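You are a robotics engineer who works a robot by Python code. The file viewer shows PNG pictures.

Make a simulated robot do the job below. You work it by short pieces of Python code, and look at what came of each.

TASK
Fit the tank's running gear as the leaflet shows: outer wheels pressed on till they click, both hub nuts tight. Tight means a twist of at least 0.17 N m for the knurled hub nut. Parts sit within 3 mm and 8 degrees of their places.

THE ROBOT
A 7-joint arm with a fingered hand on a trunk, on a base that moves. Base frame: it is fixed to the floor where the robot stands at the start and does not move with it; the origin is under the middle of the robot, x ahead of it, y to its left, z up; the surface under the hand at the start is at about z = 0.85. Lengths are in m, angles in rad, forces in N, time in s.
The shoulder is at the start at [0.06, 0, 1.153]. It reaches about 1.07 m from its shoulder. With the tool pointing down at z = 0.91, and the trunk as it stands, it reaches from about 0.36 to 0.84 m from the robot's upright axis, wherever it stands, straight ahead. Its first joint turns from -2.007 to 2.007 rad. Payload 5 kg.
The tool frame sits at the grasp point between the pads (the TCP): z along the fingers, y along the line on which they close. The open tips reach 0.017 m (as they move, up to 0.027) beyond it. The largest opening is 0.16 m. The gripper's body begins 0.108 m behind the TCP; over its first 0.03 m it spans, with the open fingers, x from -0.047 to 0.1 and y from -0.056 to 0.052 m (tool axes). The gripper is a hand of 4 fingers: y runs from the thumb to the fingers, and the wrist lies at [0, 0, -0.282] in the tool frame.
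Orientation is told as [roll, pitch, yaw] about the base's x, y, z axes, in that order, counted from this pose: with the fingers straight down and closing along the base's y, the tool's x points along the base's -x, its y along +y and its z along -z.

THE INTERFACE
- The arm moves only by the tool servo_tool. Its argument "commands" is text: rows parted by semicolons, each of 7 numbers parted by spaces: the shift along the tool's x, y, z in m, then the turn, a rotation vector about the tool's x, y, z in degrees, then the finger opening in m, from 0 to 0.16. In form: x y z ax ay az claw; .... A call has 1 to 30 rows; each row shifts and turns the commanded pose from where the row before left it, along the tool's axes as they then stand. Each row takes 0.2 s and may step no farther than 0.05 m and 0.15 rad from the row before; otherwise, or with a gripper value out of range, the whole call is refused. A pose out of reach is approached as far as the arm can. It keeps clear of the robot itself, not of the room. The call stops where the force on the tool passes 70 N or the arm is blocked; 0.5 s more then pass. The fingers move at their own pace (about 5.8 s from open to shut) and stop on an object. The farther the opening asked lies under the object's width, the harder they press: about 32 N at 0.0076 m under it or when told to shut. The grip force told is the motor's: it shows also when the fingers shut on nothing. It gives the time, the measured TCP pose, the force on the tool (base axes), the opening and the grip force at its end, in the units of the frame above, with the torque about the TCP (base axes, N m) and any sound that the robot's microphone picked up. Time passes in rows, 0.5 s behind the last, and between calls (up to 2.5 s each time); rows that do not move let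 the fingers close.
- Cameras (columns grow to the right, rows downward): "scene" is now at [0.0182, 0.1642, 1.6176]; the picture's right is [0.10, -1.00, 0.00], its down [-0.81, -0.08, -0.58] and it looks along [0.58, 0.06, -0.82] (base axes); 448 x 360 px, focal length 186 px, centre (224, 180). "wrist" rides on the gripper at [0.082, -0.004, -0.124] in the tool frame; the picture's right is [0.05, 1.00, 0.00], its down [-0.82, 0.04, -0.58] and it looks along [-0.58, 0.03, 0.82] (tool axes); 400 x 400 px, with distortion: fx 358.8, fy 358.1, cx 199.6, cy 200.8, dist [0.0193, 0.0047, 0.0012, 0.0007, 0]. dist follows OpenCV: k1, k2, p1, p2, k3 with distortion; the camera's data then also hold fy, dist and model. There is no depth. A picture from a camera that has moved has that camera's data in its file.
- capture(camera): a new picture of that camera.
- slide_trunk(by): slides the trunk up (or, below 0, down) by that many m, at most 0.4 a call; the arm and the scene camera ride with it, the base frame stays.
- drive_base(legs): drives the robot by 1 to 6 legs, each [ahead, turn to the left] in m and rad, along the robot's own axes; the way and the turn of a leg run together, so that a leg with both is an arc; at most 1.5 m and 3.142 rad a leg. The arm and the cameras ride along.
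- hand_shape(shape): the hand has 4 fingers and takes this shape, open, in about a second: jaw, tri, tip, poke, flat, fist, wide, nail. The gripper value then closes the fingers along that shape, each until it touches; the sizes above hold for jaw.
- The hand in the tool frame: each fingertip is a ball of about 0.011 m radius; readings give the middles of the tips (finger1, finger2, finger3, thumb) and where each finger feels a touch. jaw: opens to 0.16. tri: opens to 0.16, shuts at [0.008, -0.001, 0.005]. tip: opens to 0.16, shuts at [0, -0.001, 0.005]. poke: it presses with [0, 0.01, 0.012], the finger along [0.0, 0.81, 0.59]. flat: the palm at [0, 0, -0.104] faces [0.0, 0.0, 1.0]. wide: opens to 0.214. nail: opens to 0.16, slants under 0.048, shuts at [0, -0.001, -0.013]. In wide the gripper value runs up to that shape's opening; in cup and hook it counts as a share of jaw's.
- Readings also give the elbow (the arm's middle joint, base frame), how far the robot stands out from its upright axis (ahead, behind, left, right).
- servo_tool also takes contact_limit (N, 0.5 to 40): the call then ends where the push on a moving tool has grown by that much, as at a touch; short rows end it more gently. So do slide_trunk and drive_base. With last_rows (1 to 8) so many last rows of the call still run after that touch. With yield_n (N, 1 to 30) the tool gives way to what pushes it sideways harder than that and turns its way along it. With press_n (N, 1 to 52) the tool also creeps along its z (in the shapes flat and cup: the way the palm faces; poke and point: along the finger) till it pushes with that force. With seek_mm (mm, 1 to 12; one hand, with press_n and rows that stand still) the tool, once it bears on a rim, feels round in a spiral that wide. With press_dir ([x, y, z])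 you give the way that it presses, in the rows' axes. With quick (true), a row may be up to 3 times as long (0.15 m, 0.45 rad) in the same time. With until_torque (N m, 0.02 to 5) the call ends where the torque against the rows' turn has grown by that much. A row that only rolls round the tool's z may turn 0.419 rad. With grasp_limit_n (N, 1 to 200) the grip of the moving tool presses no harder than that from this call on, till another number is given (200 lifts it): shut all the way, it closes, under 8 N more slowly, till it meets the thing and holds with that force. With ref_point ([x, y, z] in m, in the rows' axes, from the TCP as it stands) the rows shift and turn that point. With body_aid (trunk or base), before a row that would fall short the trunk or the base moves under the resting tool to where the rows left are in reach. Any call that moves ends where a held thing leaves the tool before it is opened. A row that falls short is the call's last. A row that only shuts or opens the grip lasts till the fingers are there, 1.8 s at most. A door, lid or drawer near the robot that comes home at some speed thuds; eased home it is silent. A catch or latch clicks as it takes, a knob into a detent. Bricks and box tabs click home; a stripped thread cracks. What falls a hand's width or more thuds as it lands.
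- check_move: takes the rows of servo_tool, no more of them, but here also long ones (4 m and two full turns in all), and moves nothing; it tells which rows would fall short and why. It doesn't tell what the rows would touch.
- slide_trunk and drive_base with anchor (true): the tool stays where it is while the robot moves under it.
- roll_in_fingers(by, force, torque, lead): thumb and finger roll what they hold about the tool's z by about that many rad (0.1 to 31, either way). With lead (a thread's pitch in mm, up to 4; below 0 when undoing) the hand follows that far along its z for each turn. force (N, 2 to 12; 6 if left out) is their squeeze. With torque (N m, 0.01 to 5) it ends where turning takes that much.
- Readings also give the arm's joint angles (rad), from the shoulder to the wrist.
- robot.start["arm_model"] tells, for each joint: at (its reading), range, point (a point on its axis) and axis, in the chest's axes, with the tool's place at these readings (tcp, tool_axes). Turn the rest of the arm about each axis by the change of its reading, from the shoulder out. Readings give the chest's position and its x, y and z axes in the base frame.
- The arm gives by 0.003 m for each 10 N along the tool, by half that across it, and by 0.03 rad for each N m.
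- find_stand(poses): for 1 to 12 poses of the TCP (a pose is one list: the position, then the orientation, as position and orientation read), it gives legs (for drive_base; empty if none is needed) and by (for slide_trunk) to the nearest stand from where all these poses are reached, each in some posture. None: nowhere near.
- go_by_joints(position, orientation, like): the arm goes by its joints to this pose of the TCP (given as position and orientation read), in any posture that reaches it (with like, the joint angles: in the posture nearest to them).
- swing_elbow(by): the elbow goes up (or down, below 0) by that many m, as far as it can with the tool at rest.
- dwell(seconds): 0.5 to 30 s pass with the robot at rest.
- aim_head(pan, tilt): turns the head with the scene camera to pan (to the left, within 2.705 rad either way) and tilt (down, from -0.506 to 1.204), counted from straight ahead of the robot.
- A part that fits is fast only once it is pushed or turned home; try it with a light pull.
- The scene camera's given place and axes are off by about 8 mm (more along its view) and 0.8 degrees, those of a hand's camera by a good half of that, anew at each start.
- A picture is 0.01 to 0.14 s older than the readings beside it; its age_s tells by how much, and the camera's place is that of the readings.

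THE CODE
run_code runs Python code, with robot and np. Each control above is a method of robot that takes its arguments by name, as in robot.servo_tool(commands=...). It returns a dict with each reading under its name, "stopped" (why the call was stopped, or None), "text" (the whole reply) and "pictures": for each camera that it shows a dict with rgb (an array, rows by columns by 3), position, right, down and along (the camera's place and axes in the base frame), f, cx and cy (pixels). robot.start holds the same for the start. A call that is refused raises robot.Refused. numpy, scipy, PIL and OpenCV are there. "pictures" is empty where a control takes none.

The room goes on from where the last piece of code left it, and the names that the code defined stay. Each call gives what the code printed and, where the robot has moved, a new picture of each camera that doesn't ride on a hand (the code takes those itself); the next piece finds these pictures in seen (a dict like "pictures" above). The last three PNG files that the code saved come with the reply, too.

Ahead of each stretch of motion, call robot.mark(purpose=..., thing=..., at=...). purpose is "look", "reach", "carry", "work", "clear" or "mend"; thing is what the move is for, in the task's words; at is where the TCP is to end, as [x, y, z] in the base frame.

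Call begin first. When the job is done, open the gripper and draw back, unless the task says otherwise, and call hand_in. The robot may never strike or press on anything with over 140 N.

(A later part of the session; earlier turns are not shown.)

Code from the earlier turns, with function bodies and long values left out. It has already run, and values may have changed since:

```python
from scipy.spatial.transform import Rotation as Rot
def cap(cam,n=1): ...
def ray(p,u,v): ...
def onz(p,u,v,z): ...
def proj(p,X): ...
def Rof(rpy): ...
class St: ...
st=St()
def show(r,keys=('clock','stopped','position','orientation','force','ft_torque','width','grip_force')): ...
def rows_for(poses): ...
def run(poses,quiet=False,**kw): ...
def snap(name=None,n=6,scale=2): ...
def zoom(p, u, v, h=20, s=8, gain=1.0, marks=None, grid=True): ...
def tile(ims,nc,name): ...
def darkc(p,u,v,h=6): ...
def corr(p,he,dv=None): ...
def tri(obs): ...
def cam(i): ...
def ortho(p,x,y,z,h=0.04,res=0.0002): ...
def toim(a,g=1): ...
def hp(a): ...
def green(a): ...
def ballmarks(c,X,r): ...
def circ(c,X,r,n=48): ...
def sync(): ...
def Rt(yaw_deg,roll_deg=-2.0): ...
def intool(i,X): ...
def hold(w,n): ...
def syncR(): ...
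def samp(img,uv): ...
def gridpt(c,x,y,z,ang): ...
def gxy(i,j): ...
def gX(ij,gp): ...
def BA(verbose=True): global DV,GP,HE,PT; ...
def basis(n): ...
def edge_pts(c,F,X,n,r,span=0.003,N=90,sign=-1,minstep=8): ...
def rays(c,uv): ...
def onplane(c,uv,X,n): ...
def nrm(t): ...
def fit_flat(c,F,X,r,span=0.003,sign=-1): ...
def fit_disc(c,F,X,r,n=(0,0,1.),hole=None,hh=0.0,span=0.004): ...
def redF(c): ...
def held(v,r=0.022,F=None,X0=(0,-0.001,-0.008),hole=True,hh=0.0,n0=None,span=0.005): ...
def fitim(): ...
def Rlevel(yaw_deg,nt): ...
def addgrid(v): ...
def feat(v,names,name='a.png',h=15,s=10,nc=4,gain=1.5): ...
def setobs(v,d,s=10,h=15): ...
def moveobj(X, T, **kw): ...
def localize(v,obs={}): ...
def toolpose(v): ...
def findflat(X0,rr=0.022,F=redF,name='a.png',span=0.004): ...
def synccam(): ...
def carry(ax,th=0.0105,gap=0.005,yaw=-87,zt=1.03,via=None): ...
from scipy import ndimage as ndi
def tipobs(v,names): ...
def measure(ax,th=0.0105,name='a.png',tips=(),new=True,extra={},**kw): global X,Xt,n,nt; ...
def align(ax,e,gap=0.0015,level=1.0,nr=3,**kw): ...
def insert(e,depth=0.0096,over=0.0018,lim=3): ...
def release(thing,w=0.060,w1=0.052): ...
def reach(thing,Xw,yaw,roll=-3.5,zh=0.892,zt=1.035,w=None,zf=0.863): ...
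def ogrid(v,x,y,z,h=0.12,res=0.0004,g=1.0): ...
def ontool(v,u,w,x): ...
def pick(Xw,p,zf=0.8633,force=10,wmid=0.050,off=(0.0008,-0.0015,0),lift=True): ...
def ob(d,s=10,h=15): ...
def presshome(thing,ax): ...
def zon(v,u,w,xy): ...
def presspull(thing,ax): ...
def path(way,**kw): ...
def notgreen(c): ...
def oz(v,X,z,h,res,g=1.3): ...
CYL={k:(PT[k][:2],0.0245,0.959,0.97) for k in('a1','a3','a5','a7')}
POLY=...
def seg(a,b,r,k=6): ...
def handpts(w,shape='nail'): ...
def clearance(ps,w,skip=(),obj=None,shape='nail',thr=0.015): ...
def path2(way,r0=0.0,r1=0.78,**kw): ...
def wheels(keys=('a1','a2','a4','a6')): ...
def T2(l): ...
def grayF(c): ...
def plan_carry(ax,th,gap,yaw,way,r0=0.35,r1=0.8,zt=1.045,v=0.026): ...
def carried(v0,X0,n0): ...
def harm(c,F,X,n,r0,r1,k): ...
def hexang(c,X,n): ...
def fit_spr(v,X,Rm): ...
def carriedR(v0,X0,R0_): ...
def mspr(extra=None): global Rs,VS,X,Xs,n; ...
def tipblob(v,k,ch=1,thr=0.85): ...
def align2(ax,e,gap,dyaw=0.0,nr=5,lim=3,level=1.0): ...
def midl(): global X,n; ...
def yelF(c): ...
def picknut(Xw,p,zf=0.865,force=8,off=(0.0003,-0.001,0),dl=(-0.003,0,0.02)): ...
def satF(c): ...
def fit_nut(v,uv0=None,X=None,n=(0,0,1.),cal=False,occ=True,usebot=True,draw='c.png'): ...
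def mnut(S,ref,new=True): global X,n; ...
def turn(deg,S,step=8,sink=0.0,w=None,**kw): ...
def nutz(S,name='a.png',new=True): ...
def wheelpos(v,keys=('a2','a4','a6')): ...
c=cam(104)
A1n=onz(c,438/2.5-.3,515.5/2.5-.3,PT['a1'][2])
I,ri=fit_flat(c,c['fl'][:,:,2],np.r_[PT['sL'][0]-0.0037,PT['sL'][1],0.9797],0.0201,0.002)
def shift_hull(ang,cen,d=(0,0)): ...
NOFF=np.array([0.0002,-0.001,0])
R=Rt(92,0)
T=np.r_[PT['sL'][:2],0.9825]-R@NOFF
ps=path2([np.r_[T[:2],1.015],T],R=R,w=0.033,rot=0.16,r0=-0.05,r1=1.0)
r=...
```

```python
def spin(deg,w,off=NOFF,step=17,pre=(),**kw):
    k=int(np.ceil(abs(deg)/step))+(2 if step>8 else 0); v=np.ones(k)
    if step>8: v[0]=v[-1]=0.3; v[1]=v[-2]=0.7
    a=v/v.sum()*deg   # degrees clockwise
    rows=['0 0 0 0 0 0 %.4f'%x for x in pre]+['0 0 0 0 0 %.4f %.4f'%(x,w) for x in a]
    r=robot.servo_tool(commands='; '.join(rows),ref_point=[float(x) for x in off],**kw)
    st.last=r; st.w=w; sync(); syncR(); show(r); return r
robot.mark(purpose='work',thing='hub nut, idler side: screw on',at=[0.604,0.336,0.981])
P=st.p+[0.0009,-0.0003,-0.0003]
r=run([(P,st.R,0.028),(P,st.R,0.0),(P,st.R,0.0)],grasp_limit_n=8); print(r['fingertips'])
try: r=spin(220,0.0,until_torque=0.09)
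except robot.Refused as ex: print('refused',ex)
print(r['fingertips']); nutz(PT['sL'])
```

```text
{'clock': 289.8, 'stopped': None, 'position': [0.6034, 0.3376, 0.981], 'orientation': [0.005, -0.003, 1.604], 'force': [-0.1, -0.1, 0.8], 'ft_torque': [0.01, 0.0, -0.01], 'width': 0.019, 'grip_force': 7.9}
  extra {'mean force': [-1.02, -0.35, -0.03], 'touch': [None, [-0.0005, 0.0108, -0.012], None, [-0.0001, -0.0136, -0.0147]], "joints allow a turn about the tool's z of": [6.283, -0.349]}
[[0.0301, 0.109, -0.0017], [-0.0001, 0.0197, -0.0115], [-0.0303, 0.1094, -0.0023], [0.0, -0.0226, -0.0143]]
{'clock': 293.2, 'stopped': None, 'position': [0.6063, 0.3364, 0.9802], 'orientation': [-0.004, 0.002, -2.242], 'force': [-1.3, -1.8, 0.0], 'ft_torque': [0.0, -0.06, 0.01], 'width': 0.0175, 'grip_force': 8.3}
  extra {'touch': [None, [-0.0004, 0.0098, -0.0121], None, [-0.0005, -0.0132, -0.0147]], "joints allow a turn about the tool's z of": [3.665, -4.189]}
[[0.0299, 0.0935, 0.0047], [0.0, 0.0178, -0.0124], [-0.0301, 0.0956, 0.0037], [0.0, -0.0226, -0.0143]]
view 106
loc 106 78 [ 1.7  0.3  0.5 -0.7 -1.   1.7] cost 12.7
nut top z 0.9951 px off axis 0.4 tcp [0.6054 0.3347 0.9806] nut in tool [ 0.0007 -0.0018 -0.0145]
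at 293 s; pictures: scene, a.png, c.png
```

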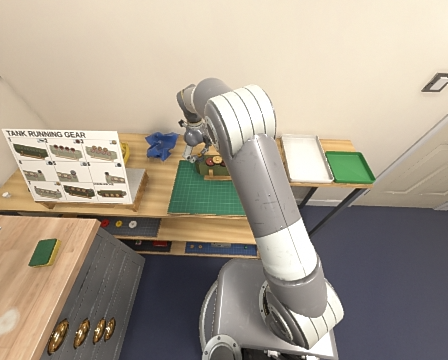

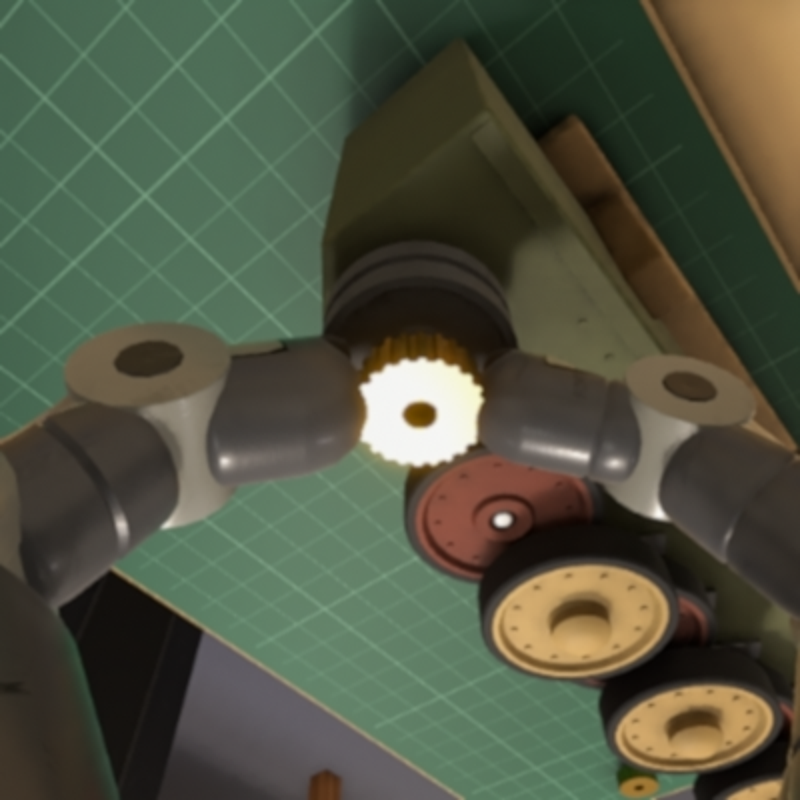

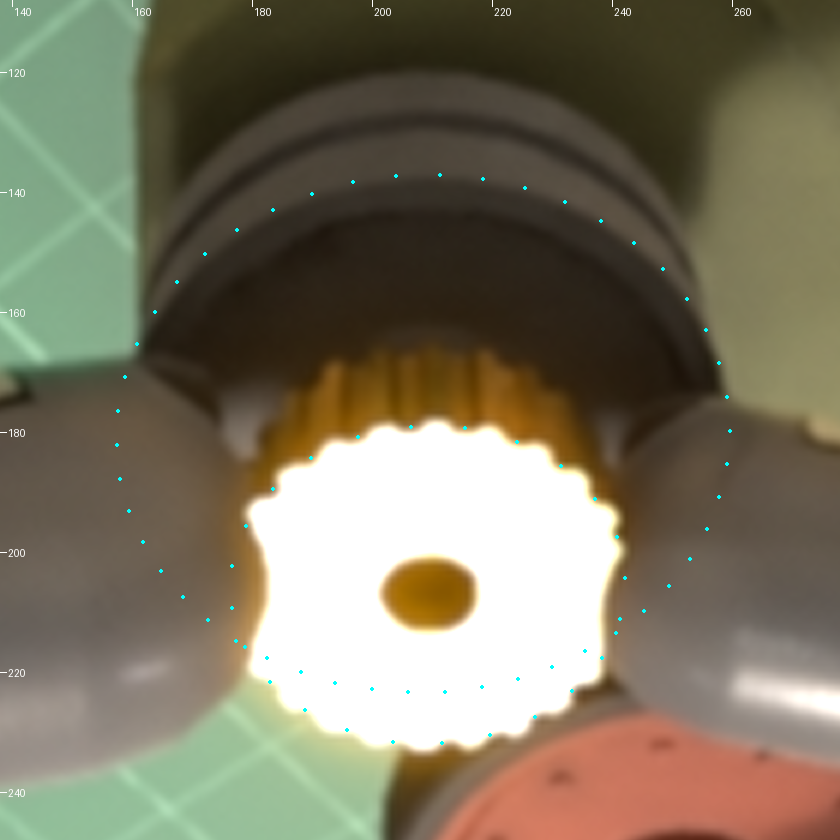

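```python
def yawnow(): return np.degrees(st.last['orientation'][2])
def stroke(S,y0,y1,z,wopen=0.030,grip=8,tq=0.09,rewind=True):
    if rewind:
        back=(y0-yawnow())%360
        r=spin(-back,wopen,pre=(wopen,),step=20)
        if r['stopped'] or 'heard' in r: return r
    nutz(S); p,R=toolpose(-1); p=0.7*p+0.3*np.array(st.last['position'])
    Rg=Rt(y0,0); d=np.r_[S[:2],z]-Rg@NOFF-p; print('corr mm',(d*1000).round(1)); d=np.where(abs(d)>0.0004,d*0.8,0)
    st.R=R; P=st.p+d
    r=run([(P,Rg,0.0),(P,Rg,0.0)],grasp_limit_n=grip,quiet=True)
    return spin(y0-y1,0.0,until_torque=tq)
for i in range(2):
    r=stroke(PT['sL'],92,-128,0.9812)
    if r['stopped'] or 'heard' in r: break
nutz(PT['sL'])
```

```text
{'clock': 297.4, 'stopped': None, 'position': [0.6038, 0.3365, 0.9815], 'orientation': [0.005, -0.001, 1.62], 'force': [-0.3, 0.3, -0.3], 'ft_torque': [-0.02, -0.01, -0.01], 'width': 0.0295, 'grip_force': 0.0}
  extra {"joints allow a turn about the tool's z of": [6.283, -0.349]}
view 107
loc 107 14 [ 0.4  0.5  0.1  0.6 -0.3 -1.3] cost 3.0
nut top z 0.9956 px off axis 0.8 tcp [0.6029 0.3377 0.9812] nut in tool [ 0.0014 -0.0011 -0.0144]
corr mm [ 0.2 -0.8 -0.1]
{'clock': 301.6, 'stopped': None, 'position': [0.6054, 0.3349, 0.9812], 'orientation': [0.003, 0.0, -2.244], 'force': [-1.5, 1.0, -0.5], 'ft_torque': [-0.03, -0.06, 0.02], 'width': 0.0179, 'grip_force': 8.2}
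  extra {'touch': [None, [0.0004, 0.0105, -0.0119], None, [0.0001, -0.0126, -0.0135]], "joints allow a turn about the tool's z of": [3.665, -4.189]}
{'clock': 305.8, 'stopped': None, 'position': [0.6047, 0.3376, 0.9811], 'orientation': [-0.001, -0.001, 1.621], 'force': [-0.6, 0.2, 0.3], 'ft_torque': [0.01, -0.01, 0.0], 'width': 0.0298, 'grip_force': 0.0}
  extra {"joints allow a turn about the tool's z of": [6.283, -0.349]}
view 108
loc 108 13 [ 1.6  0.5 -0.3  0.5 -2.1 -1. ] cost 5.9
nut top z 0.9955 px off axis 0.0 tcp [0.6033 0.3368 0.9826] nut in tool [ 0.0004 -0.001  -0.0129]
corr mm [-0.4 -0.5 -0.9]
{'clock': 310.5, 'stopped': None, 'position': [0.6055, 0.3348, 0.9809], 'orientation': [0.0, -0.006, -2.244], 'force': [0.7, 0.4, 0.1], 'ft_torque': [-0.01, 0.0, 0.02], 'width': 0.0181, 'grip_force': 7.9}
  extra {'touch': [None, [0.0004, 0.0106, -0.0122], None, [-0.0019, -0.0124, -0.0147]], "joints allow a turn about the tool's z of": [3.665, -4.189]}
view 109
loc 109 77 [-0.3 -0.1  0.2  1.2  0.5 -1. ] cost 8.4
nut top z 0.9941 px off axis 0.1 tcp [0.6053 0.3345 0.9804] nut in tool [ 0.0009 -0.0019 -0.0137]
at 311 s; pictures: scene, a.png, c.png
```

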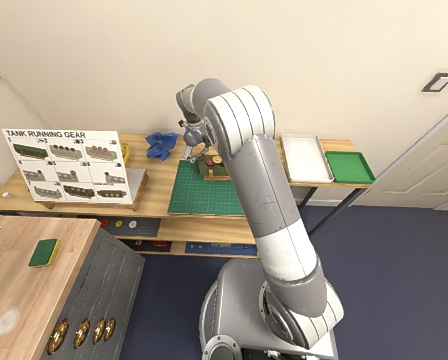

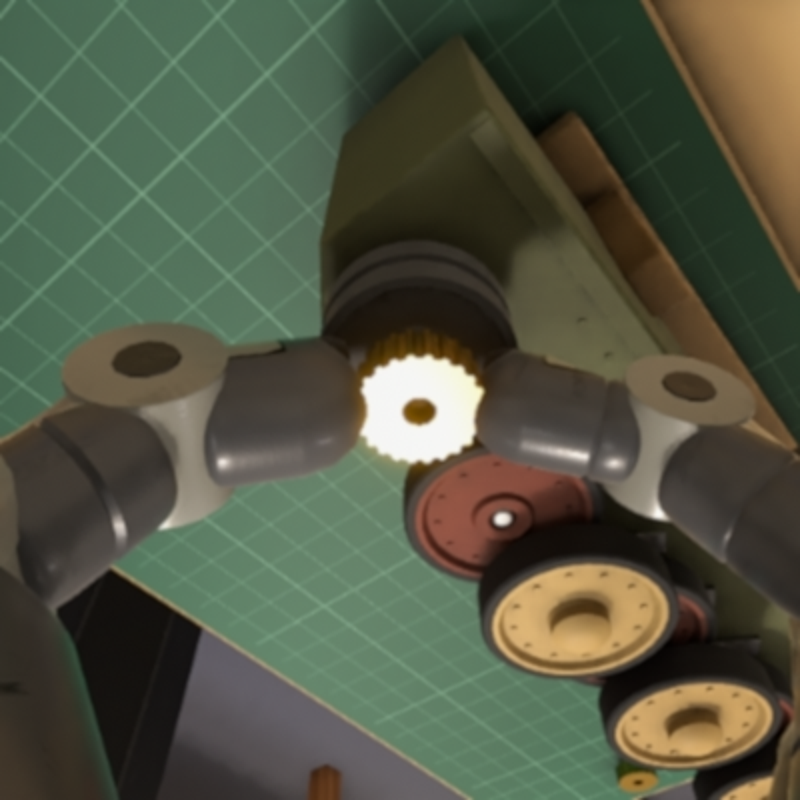

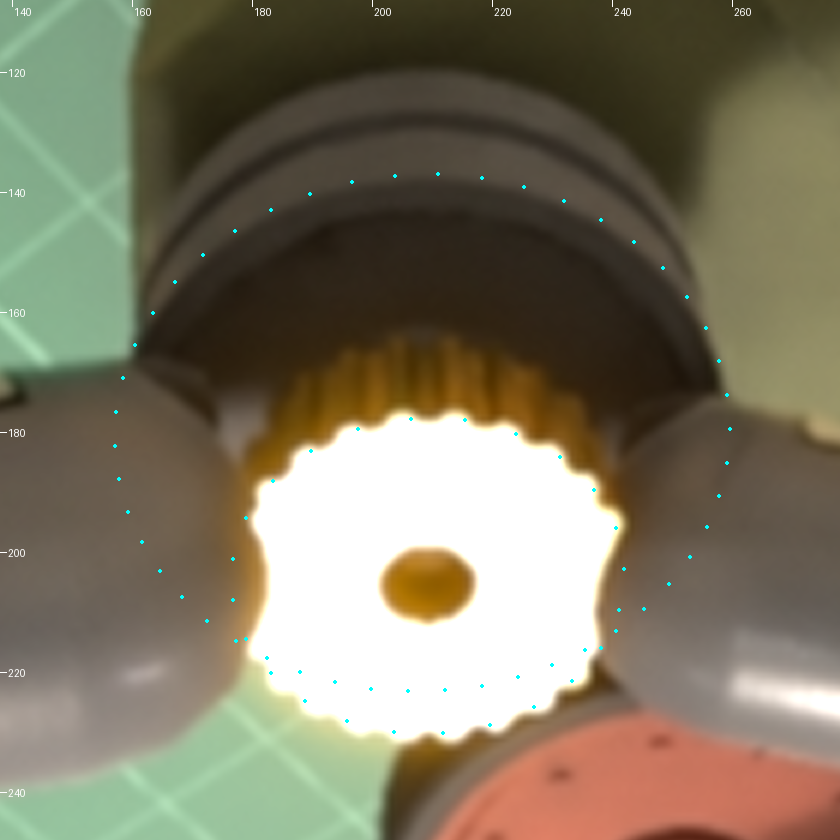

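```python
for i in range(3):
    r=stroke(PT['sL'],92,-128,0.9812,tq=0.07)
    if r['stopped'] or 'heard' in r or abs(r['ft_torque'][2])>0.06: break
print(r['fingertips']); nutz(PT['sL'])
```

```text
{'clock': 314.8, 'stopped': None, 'position': [0.6027, 0.3371, 0.9819], 'orientation': [0.005, 0.004, 1.609], 'force': [0.1, 0.1, -0.4], 'ft_torque': [-0.01, 0.01, -0.01], 'width': 0.0313, 'grip_force': 0.1}
  extra {"joints allow a turn about the tool's z of": [6.283, -0.349]}
view 110
loc 110 15 [ 1.3  0.5  0.1  0.7 -1.3 -1.3] cost 4.9
nut top z 0.9943 px off axis 0.1 tcp [0.6025 0.3369 0.9816] nut in tool [ 0.0006 -0.0018 -0.0127]
corr mm [ 0.8 -0.4 -0.5]
{'clock': 319.9, 'stopped': None, 'position': [0.6051, 0.3332, 0.9811], 'orientation': [0.001, 0.002, -2.236], 'force': [-1.3, -1.1, 0.0], 'ft_torque': [0.0, -0.02, 0.0], 'width': 0.0185, 'grip_force': 8.2}
  extra {'touch': [None, [0.0001, 0.01, -0.0124], None, [0.0001, -0.0129, -0.0143]], "joints allow a turn about the tool's z of": [3.665, -4.189]}
{'clock': 324.2, 'stopped': None, 'position': [0.6044, 0.336, 0.9797], 'orientation': [-0.002, 0.002, 1.614], 'force': [0.0, 0.4, 0.2], 'ft_torque': [0.02, -0.01, -0.01], 'width': 0.03, 'grip_force': 0.0}
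  extra {"joints allow a turn about the tool's z of": [6.283, -0.349]}
view 111
loc 111 13 [ 2.1 -0.4  0.  -0.3 -1.4 -1. ] cost 8.0
nut top z 0.9935 px off axis 0.1 tcp [0.6033 0.3369 0.979 ] nut in tool [ 0.0006 -0.001  -0.0145]
corr mm [-0.3 -0.1  2. ]
{'clock': 328.9, 'stopped': 'stopped in row 15: the torque grew by the amount asked; the commanded pose is now the measured one', 'position': [0.6063, 0.3351, 0.987], 'orientation': [-0.002, 0.01, -2.249], 'force': [-0.8, 0.6, 2.5], 'ft_torque': [0.03, -0.01, 0.1], 'width': 0.0175, 'grip_force': 5.0}
  extra {'touch': [None, [-0.002, 0.0096, -0.0077], None, [0.0009, -0.0127, -0.0082]], "joints allow a turn about the tool's z of": [3.665, -4.189], 'stopped in row 15': 'the torque grew by the amount asked; the commanded pose is now the measured one'}
[[0.0302, 0.0947, 0.0048], [0.0005, 0.018, -0.0116], [-0.0302, 0.0952, 0.0047], [0.0002, -0.0222, -0.0146]]
view 112
loc 112 84 [-0.7  0.4  0.3  0.2  0.9  0.9] cost 9.5
nut top z 0.9946 px off axis 0.5 tcp [0.6058 0.3349 0.9863] nut in tool [ 0.0004 -0.0018 -0.0082]
at 329 s; pictures: scene, a.png, c.png
```

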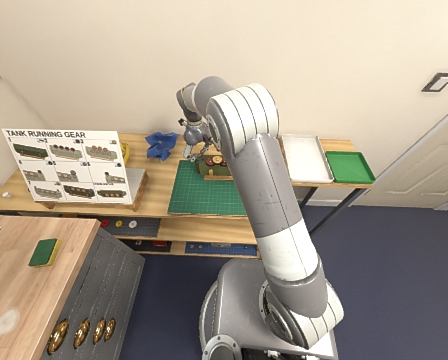

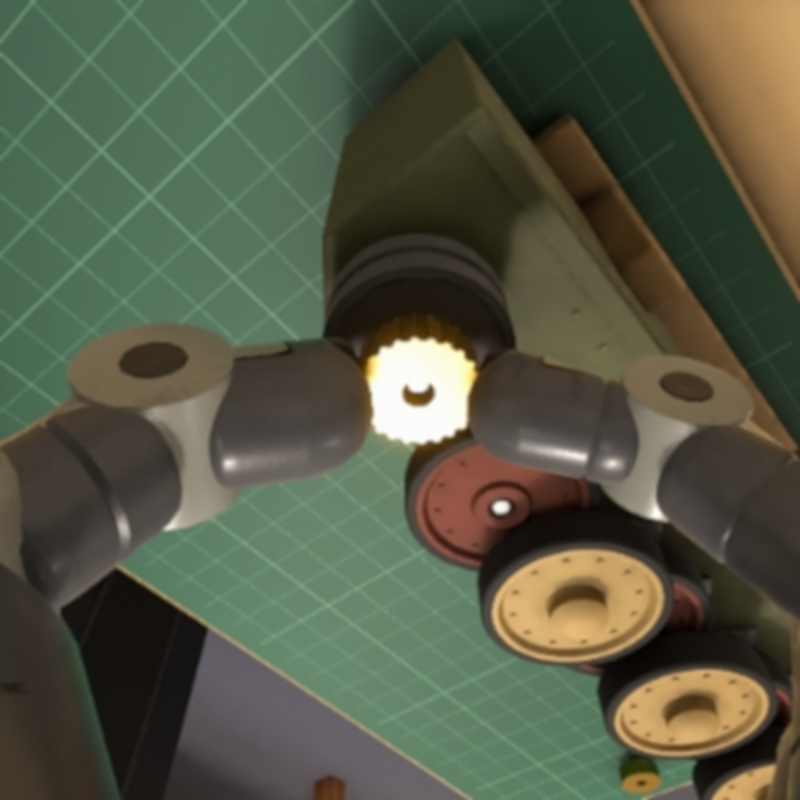

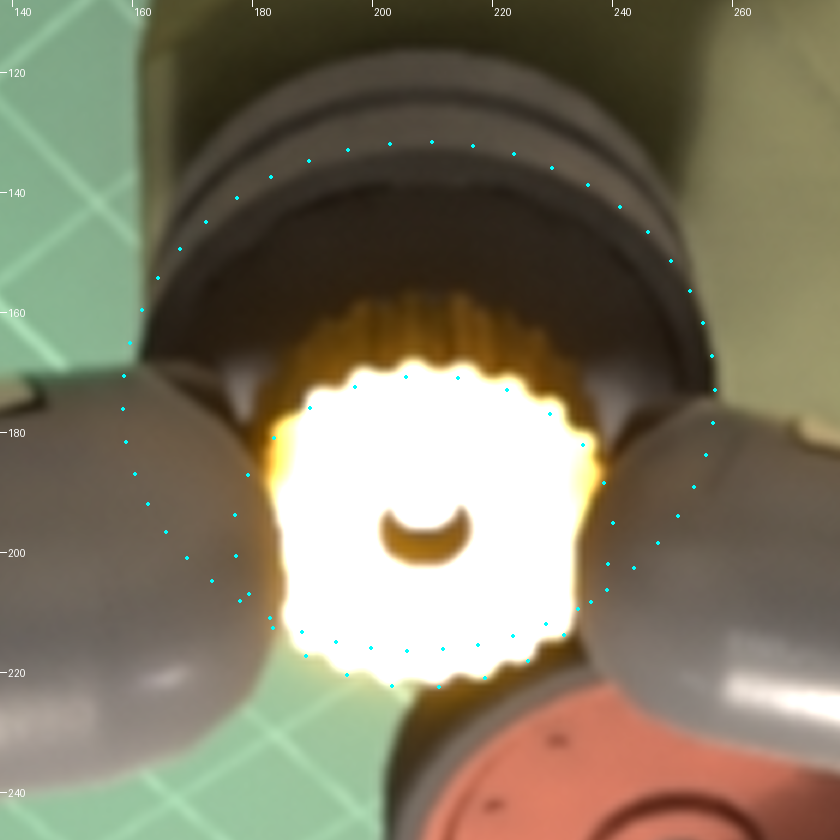

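```python
synccam(); R=Rt(-58,-3.5); T=np.r_[PT['sL'][:2],0.9793]-R@np.array([0.0002,-0.0015,-0.012])-[0,0,-0.012]; T[2]=0.9793
ps=[(st.p.copy(),st.R,0.031)]+path([T],R=R,w=0.031,rot=0.15)
if clearance(ps,0.031,skip=('sL','idl'))>0.004:
    r=run(ps); print(r['fingertips']); nutz(PT['sL'])
```

```text
clearance {'a1': (0.0137, 11, [0.0, -0.028, -0.013])}
{'clock': 332.6, 'stopped': None, 'position': [0.6075, 0.3379, 0.9791], 'orientation': [0.053, 0.0, -1.001], 'force': [-0.4, 1.0, 3.1], 'ft_torque': [-0.03, 0.03, 0.01], 'width': 0.0311, 'grip_force': 0.0}
  extra {'touch': [None, None, None, [0.0009, -0.0192, -0.0015]], "joints allow a turn about the tool's z of": [4.887, -2.967]}
[[0.0302, 0.1249, -0.0144], [-0.0001, 0.0259, -0.0115], [-0.0299, 0.1252, -0.0146], [0.0013, -0.0277, -0.014]]
view 113
loc 113 17 [-0.  -0.8  0.3 -1.2  0.4 -0. ] cost 4.3
nut top z 0.9936 px off axis 0.2 tcp [0.6071 0.3379 0.9792] nut in tool [ 0.0002 -0.0023 -0.0145]
at 333 s; pictures: scene, a.png, c.png
```

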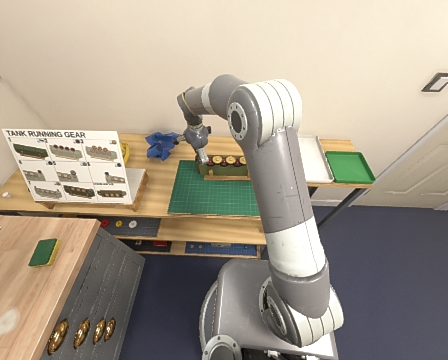

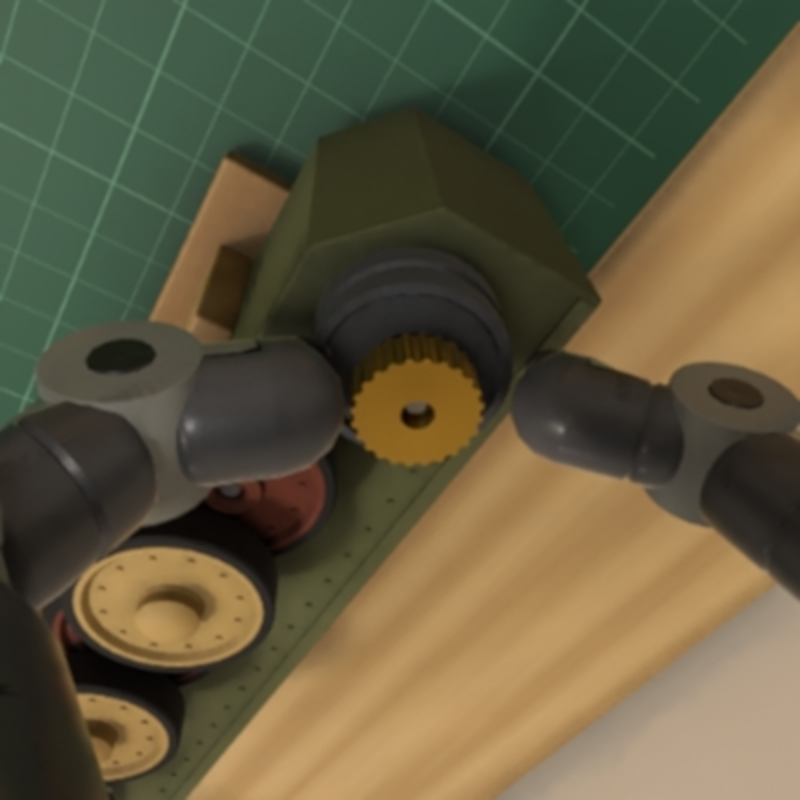

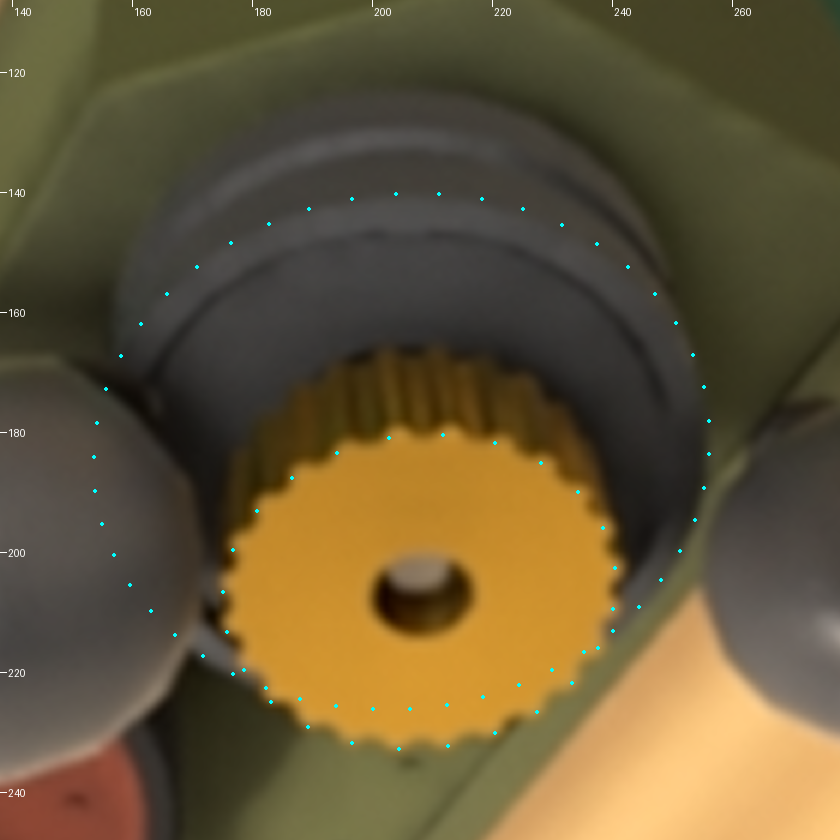

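```python
P=st.p+st.R@[0,-0.0006,0]+[0,0,0.0012]
r=run([(P,st.R,0.0)]*6,grasp_limit_n=24); print(r['fingertips']); nutz(PT['sL'])
def knurl(v,S,z):
    c=cam(v); p,R=toolpose(v); X0,_=fit_flat(c,yelF(c),np.r_[S[:2],z],0.0118,0.0015)
    t=np.linspace(0,2*np.pi,720,endpoint=False); D=np.c_[np.cos(t),np.sin(t),0*t]; rr=np.linspace(0.011,0.0126,10)
    Sg=samp(yelF(c),proj(c,(X0+D[:,None]*rr[None,:,None]).reshape(-1,3)).reshape(720,10,2)).mean(1); Sg=Sg-ndi.uniform_filter1d(Sg,30,mode='wrap'); w=np.clip(np.abs(D@R[:,0])-0.65,0,1)
    A=[(abs((Sg*w*np.exp(1j*k*t)).sum()),k) for k in range(20,30)]; k=max(A)[1]
    return k,round(np.degrees(np.angle((Sg*w*np.exp(1j*24*t)).sum()))/24%15,1)
print(knurl(113,PT['sL'],0.9933),knurl(-1,PT['sL'],0.9933))
```

```text
{'clock': 334.3, 'stopped': None, 'position': [0.6077, 0.3384, 0.9792], 'orientation': [0.066, -0.002, -1.004], 'force': [2.6, 1.2, 0.8], 'ft_torque': [0.1, -0.16, -0.02], 'width': 0.0234, 'grip_force': 23.5}
  extra {'mean force': [1.06, 1.32, 1.52], 'touch': [None, [0.0027, 0.0164, -0.0005], None, [-0.0004, -0.0134, -0.0139]], "joints allow a turn about the tool's z of": [4.887, -2.967]}
[[0.0299, 0.1027, 0.0009], [-0.0002, 0.0232, -0.0109], [-0.0301, 0.1032, 0.0017], [0.0002, -0.0229, -0.0147]]
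view 114
loc 114 19 [ 0.9 -0.9 -0.2 -1.  -0.9 -0.2] cost 5.5
nut top z 0.9937 px off axis 0.4 tcp [0.6073 0.3384 0.9795] nut in tool [-0.0001 -0.0025 -0.0143]
(24, np.float64(13.1)) (24, np.float64(13.4))
at 334 s; pictures: scene, a.png, c.png
```

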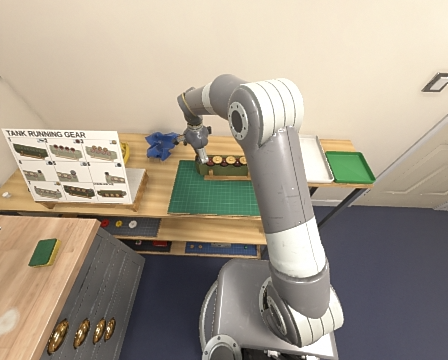

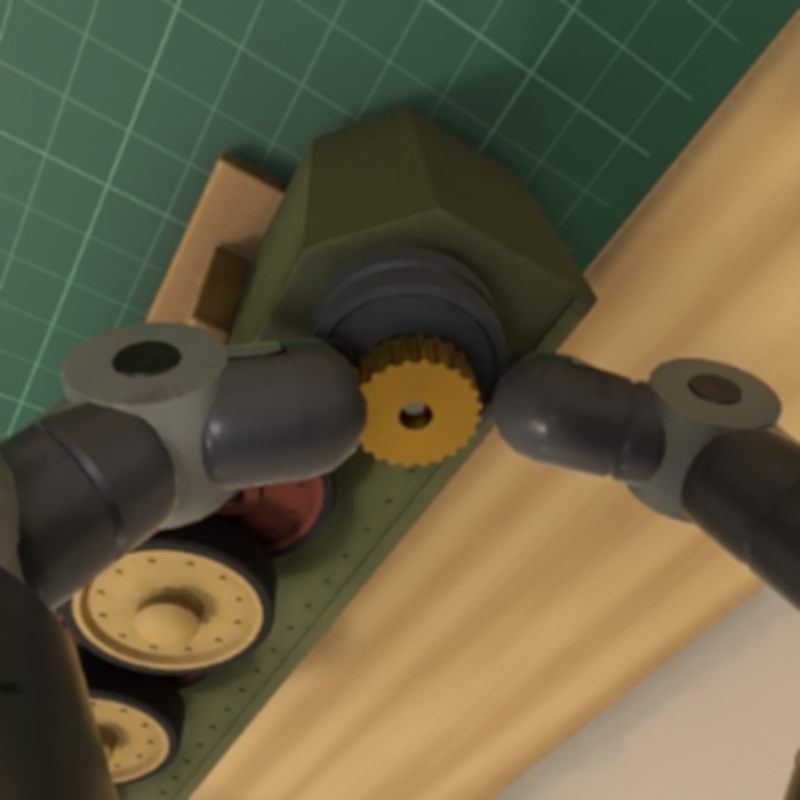

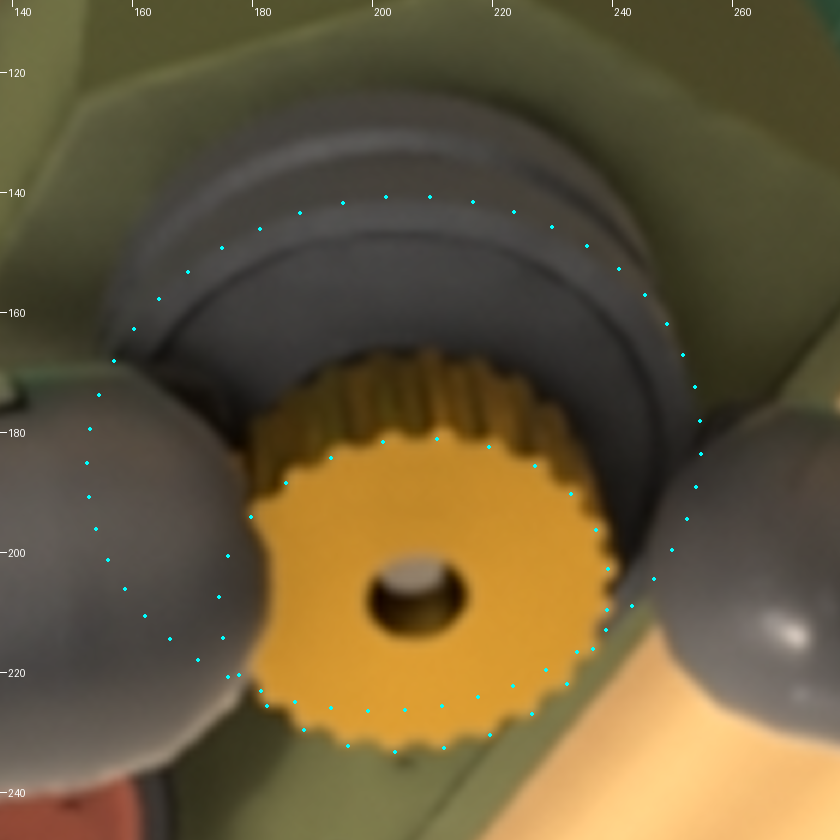

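```python
P=st.p+st.R@[0.0002,-0.0008,0]+[0,0,0.0014]
r=run([(st.p.copy(),st.R,0.032),(P,st.R,0.032),(P,st.R,0.028),(P,st.R,0.028)]); print(r['fingertips']); nutz(PT['sL'])
if toolpose(-1)[0][2]>0.9803:
    r=run([(P,st.R,0.0)]*6,grasp_limit_n=24); print(r['fingertips']); nutz(PT['sL']); print(knurl(-1,PT['sL'],0.9933))
```

```text
{'clock': 335.9, 'stopped': None, 'position': [0.6038, 0.3375, 0.9801], 'orientation': [0.058, -0.002, -1.004], 'force': [0.3, -0.8, 0.1], 'ft_torque': [0.0, 0.01, 0.02], 'width': 0.0288, 'grip_force': 0.1}
  extra {'mean force': [-0.27, -0.48, -0.15], "joints allow a turn about the tool's z of": [4.887, -2.967]}
[[0.0306, 0.1227, -0.0129], [-0.0003, 0.0256, -0.0126], [-0.0303, 0.1217, -0.0131], [0.0, -0.0272, -0.0144]]
view 115
loc 115 18 [-0.3 -0.9 -0.1 -1.3  0.7 -0.1] cost 4.8
nut top z 0.9934 px off axis 0.4 tcp [0.6055 0.3376 0.9801] nut in tool [-0.0004 -0.0007 -0.0134]
at 336 s; pictures: scene, a.png, c.png
```

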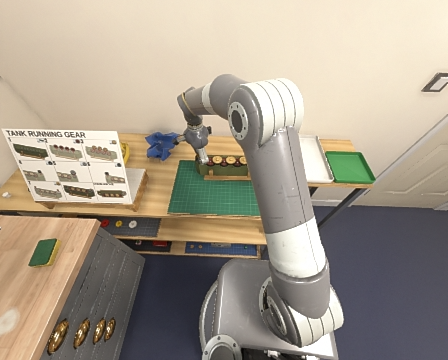

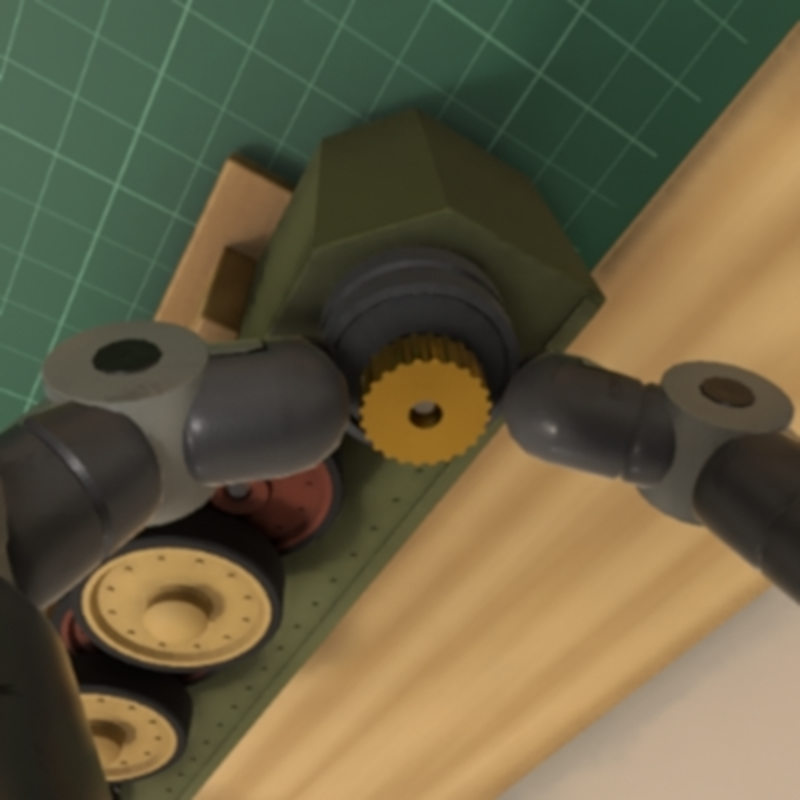

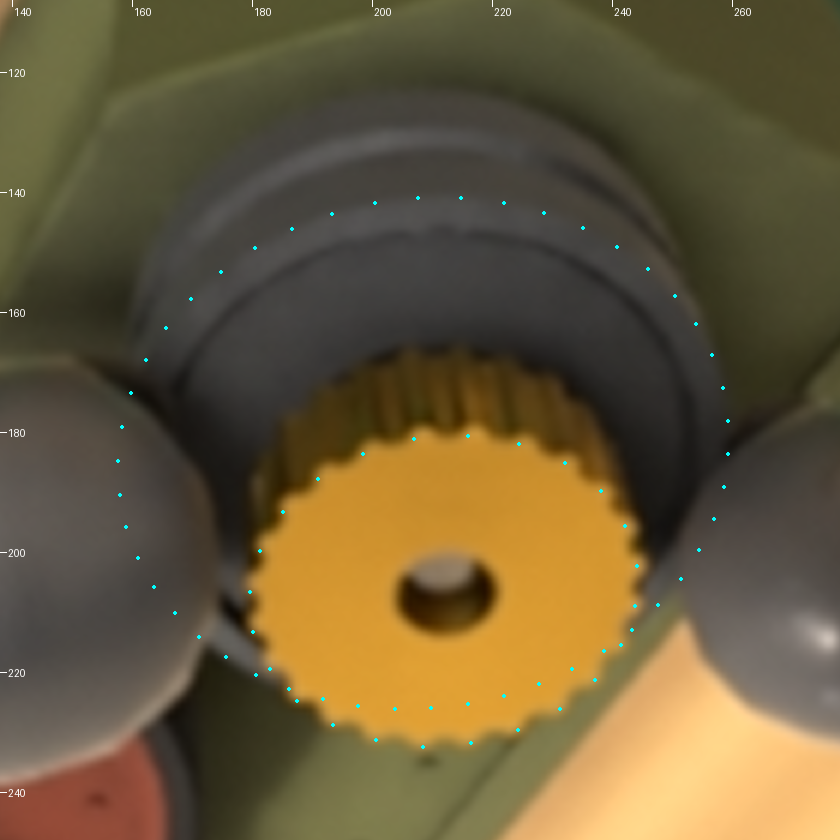

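```python
P=st.p+st.R@[0,0.0005,0]+[0,0,0.0009]
r=run([(P,st.R,0.028)]+[(P,st.R,0.0)]*6,grasp_limit_n=24); print(r['fingertips']); nutz(PT['sL']); print(knurl(-1,PT['sL'],0.9933))
```

```text
{'clock': 338.0, 'stopped': None, 'position': [0.6059, 0.3367, 0.9796], 'orientation': [0.061, -0.003, -1.006], 'force': [0.1, -0.1, 0.1], 'ft_torque': [-0.01, -0.03, -0.03], 'width': 0.0169, 'grip_force': 24.4}
  extra {'mean force': [0.13, 0.14, -0.08], 'touch': [None, [-0.0006, 0.0106, -0.0127], None, [-0.0001, -0.0133, -0.014]], "joints allow a turn about the tool's z of": [4.887, -2.967]}
[[0.0294, 0.1078, -0.0015], [-0.0001, 0.017, -0.013], [-0.0298, 0.0966, 0.0036], [-0.0001, -0.023, -0.0155]]
view 116
loc 116 20 [ 0.9  0.1  0.7 -0.5 -0.5 -1. ] cost 5.7
nut top z 0.9935 px off axis 0.3 tcp [0.6066 0.3376 0.9803] nut in tool [ 0.0002 -0.0018 -0.0133]
(24, np.float64(13.3))
at 338 s; pictures: scene, a.png, c.png
```

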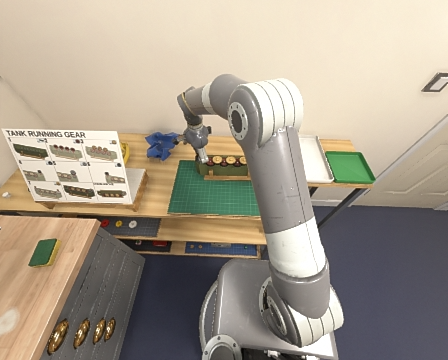

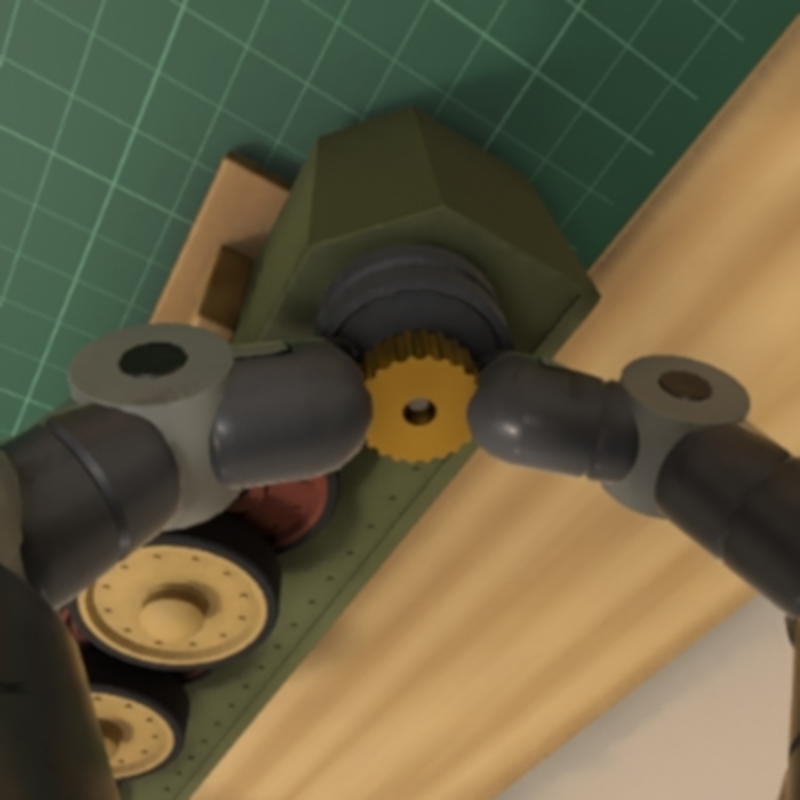

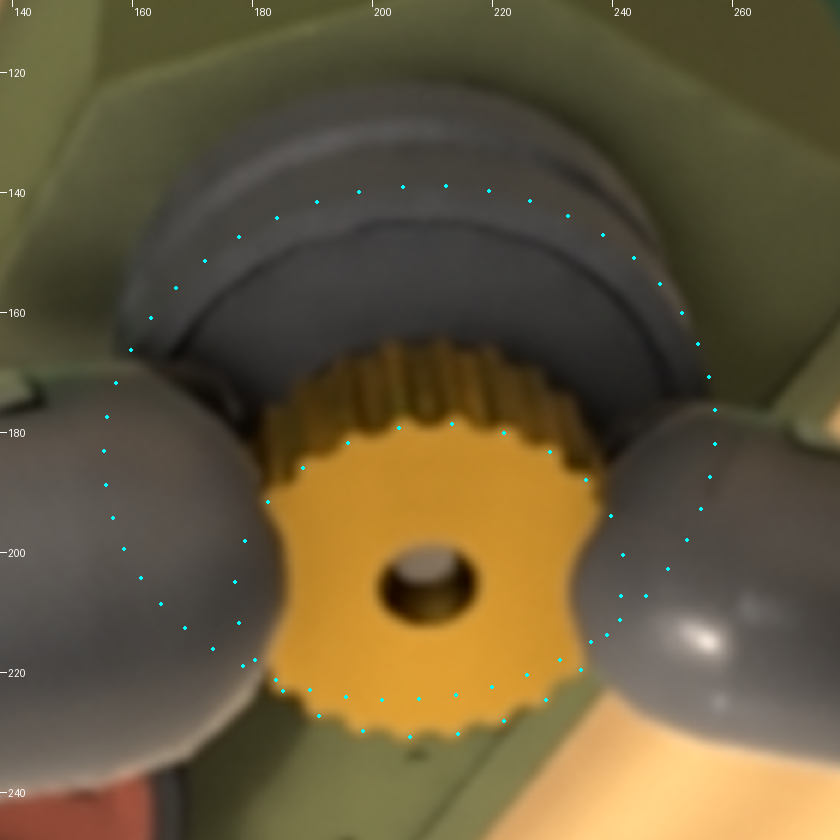

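```python
robot.mark(purpose='work',thing='hub nut, idler side: tighten',at=[0.606,0.337,0.98])
def tighten(S,z,deg=12,tq=0.2):
    ps=turn(-deg,S,step=3); r=run(ps,until_torque=tq)
    if r['stopped']: syncR()
    print(r['fingertips']); nutz(S); print('knurl',knurl(-1,S,z),'yaw',round(yawnow(),1)); return r
r=tighten(PT['sL'],0.9935,deg=12,tq=0.2)
```

```text
arm [0.0023 0.0012 0.    ]
{'clock': 339.2, 'stopped': None, 'position': [0.6061, 0.3364, 0.9798], 'orientation': [0.058, 0.002, -1.214], 'force': [-0.4, -1.0, 0.2], 'ft_torque': [0.0, 0.02, 0.19], 'width': 0.0165, 'grip_force': 23.9}
  extra {'touch': [None, [0.0005, 0.0108, -0.0124], None, [0.0006, -0.013, -0.0141]], "joints allow a turn about the tool's z of": [4.712, -3.316]}
[[0.0294, 0.1078, -0.0015], [-0.0001, 0.017, -0.013], [-0.0296, 0.0941, 0.0044], [-0.0001, -0.023, -0.0155]]
view 117
loc 117 19 [ 0.2  0.8 -0.5  1.1 -0.2  0.4] cost 3.9
nut top z 0.9936 px off axis 0.3 tcp [0.6069 0.3373 0.9807] nut in tool [ 0.     -0.0019 -0.013 ]
knurl (24, np.float64(8.7)) yaw -69.6
at 339 s; pictures: scene, a.png, c.png
```

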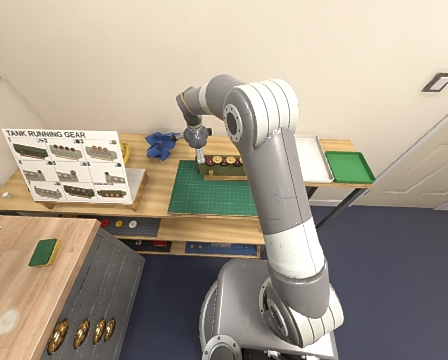

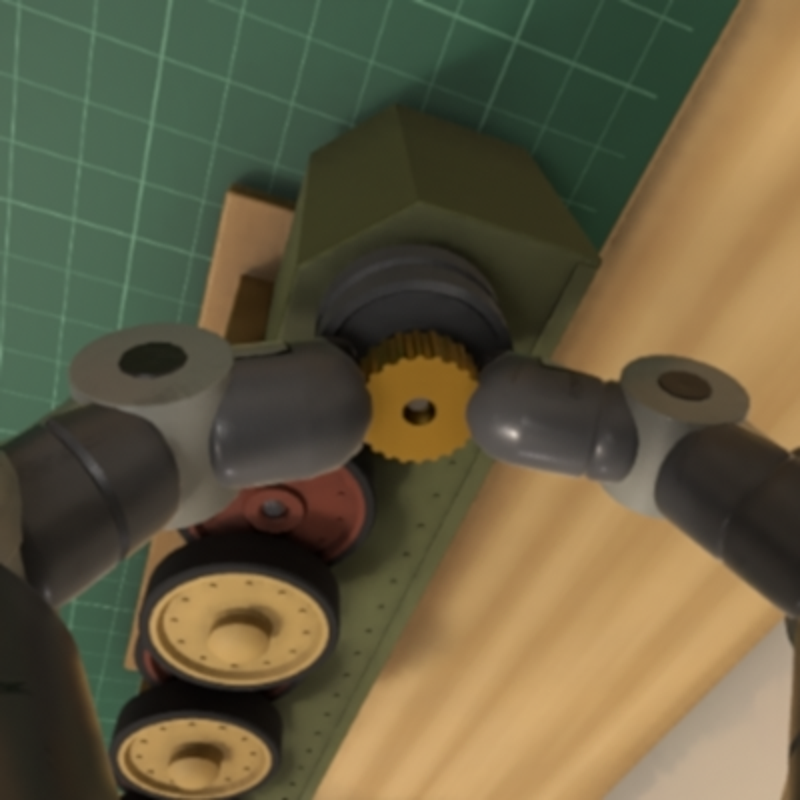

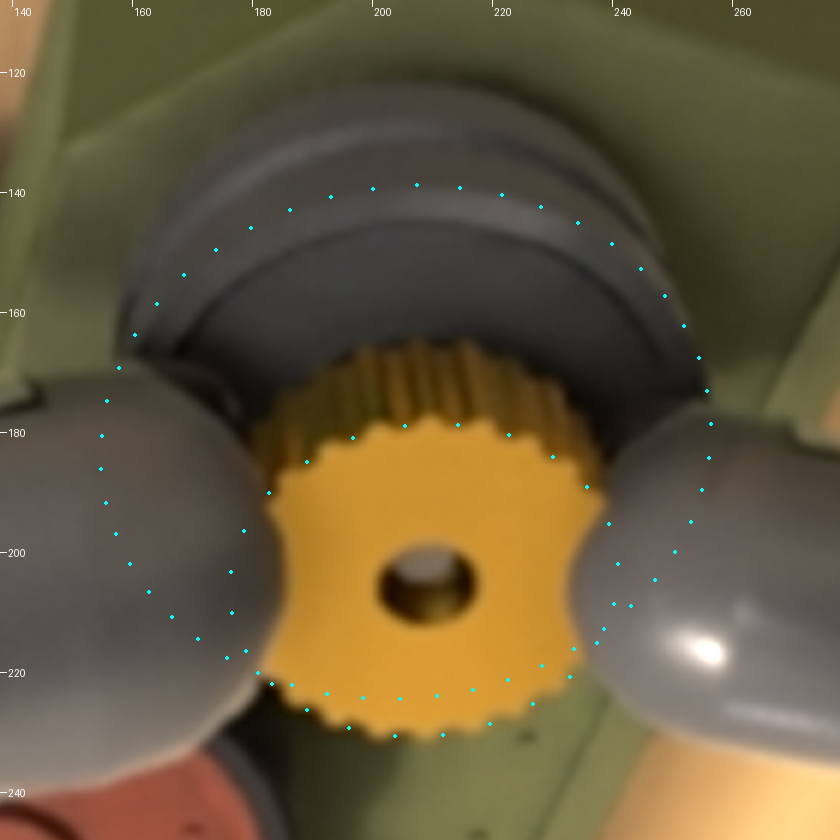

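```python
r=tighten(PT['sL'],0.9935,deg=5,tq=0.1)
```

```text
arm [0.0026 0.0009 0.    ]
{'clock': 339.8, 'stopped': None, 'position': [0.6077, 0.3381, 0.9809], 'orientation': [0.058, 0.0, -1.294], 'force': [0.3, -0.4, -0.4], 'ft_torque': [-0.02, -0.02, 0.2], 'width': 0.0169, 'grip_force': 24.1}
  extra {'touch': [None, [-0.0007, 0.0107, -0.0129], None, [0.0016, -0.0125, -0.0137]], "joints allow a turn about the tool's z of": [4.538, -3.316]}
[[0.0294, 0.1078, -0.0015], [-0.0001, 0.017, -0.013], [-0.0296, 0.0941, 0.0044], [-0.0001, -0.023, -0.0155]]
view 118
loc 118 22 [0.1 0.3 0.1 0.2 0.4 3.2] cost 4.7
nut top z 0.9939 px off axis 0.0 tcp [0.607  0.3369 0.9805] nut in tool [ 0.0003 -0.0019 -0.0136]
knurl (24, np.float64(5.8)) yaw -74.1
at 340 s; pictures: scene, a.png, c.png
```

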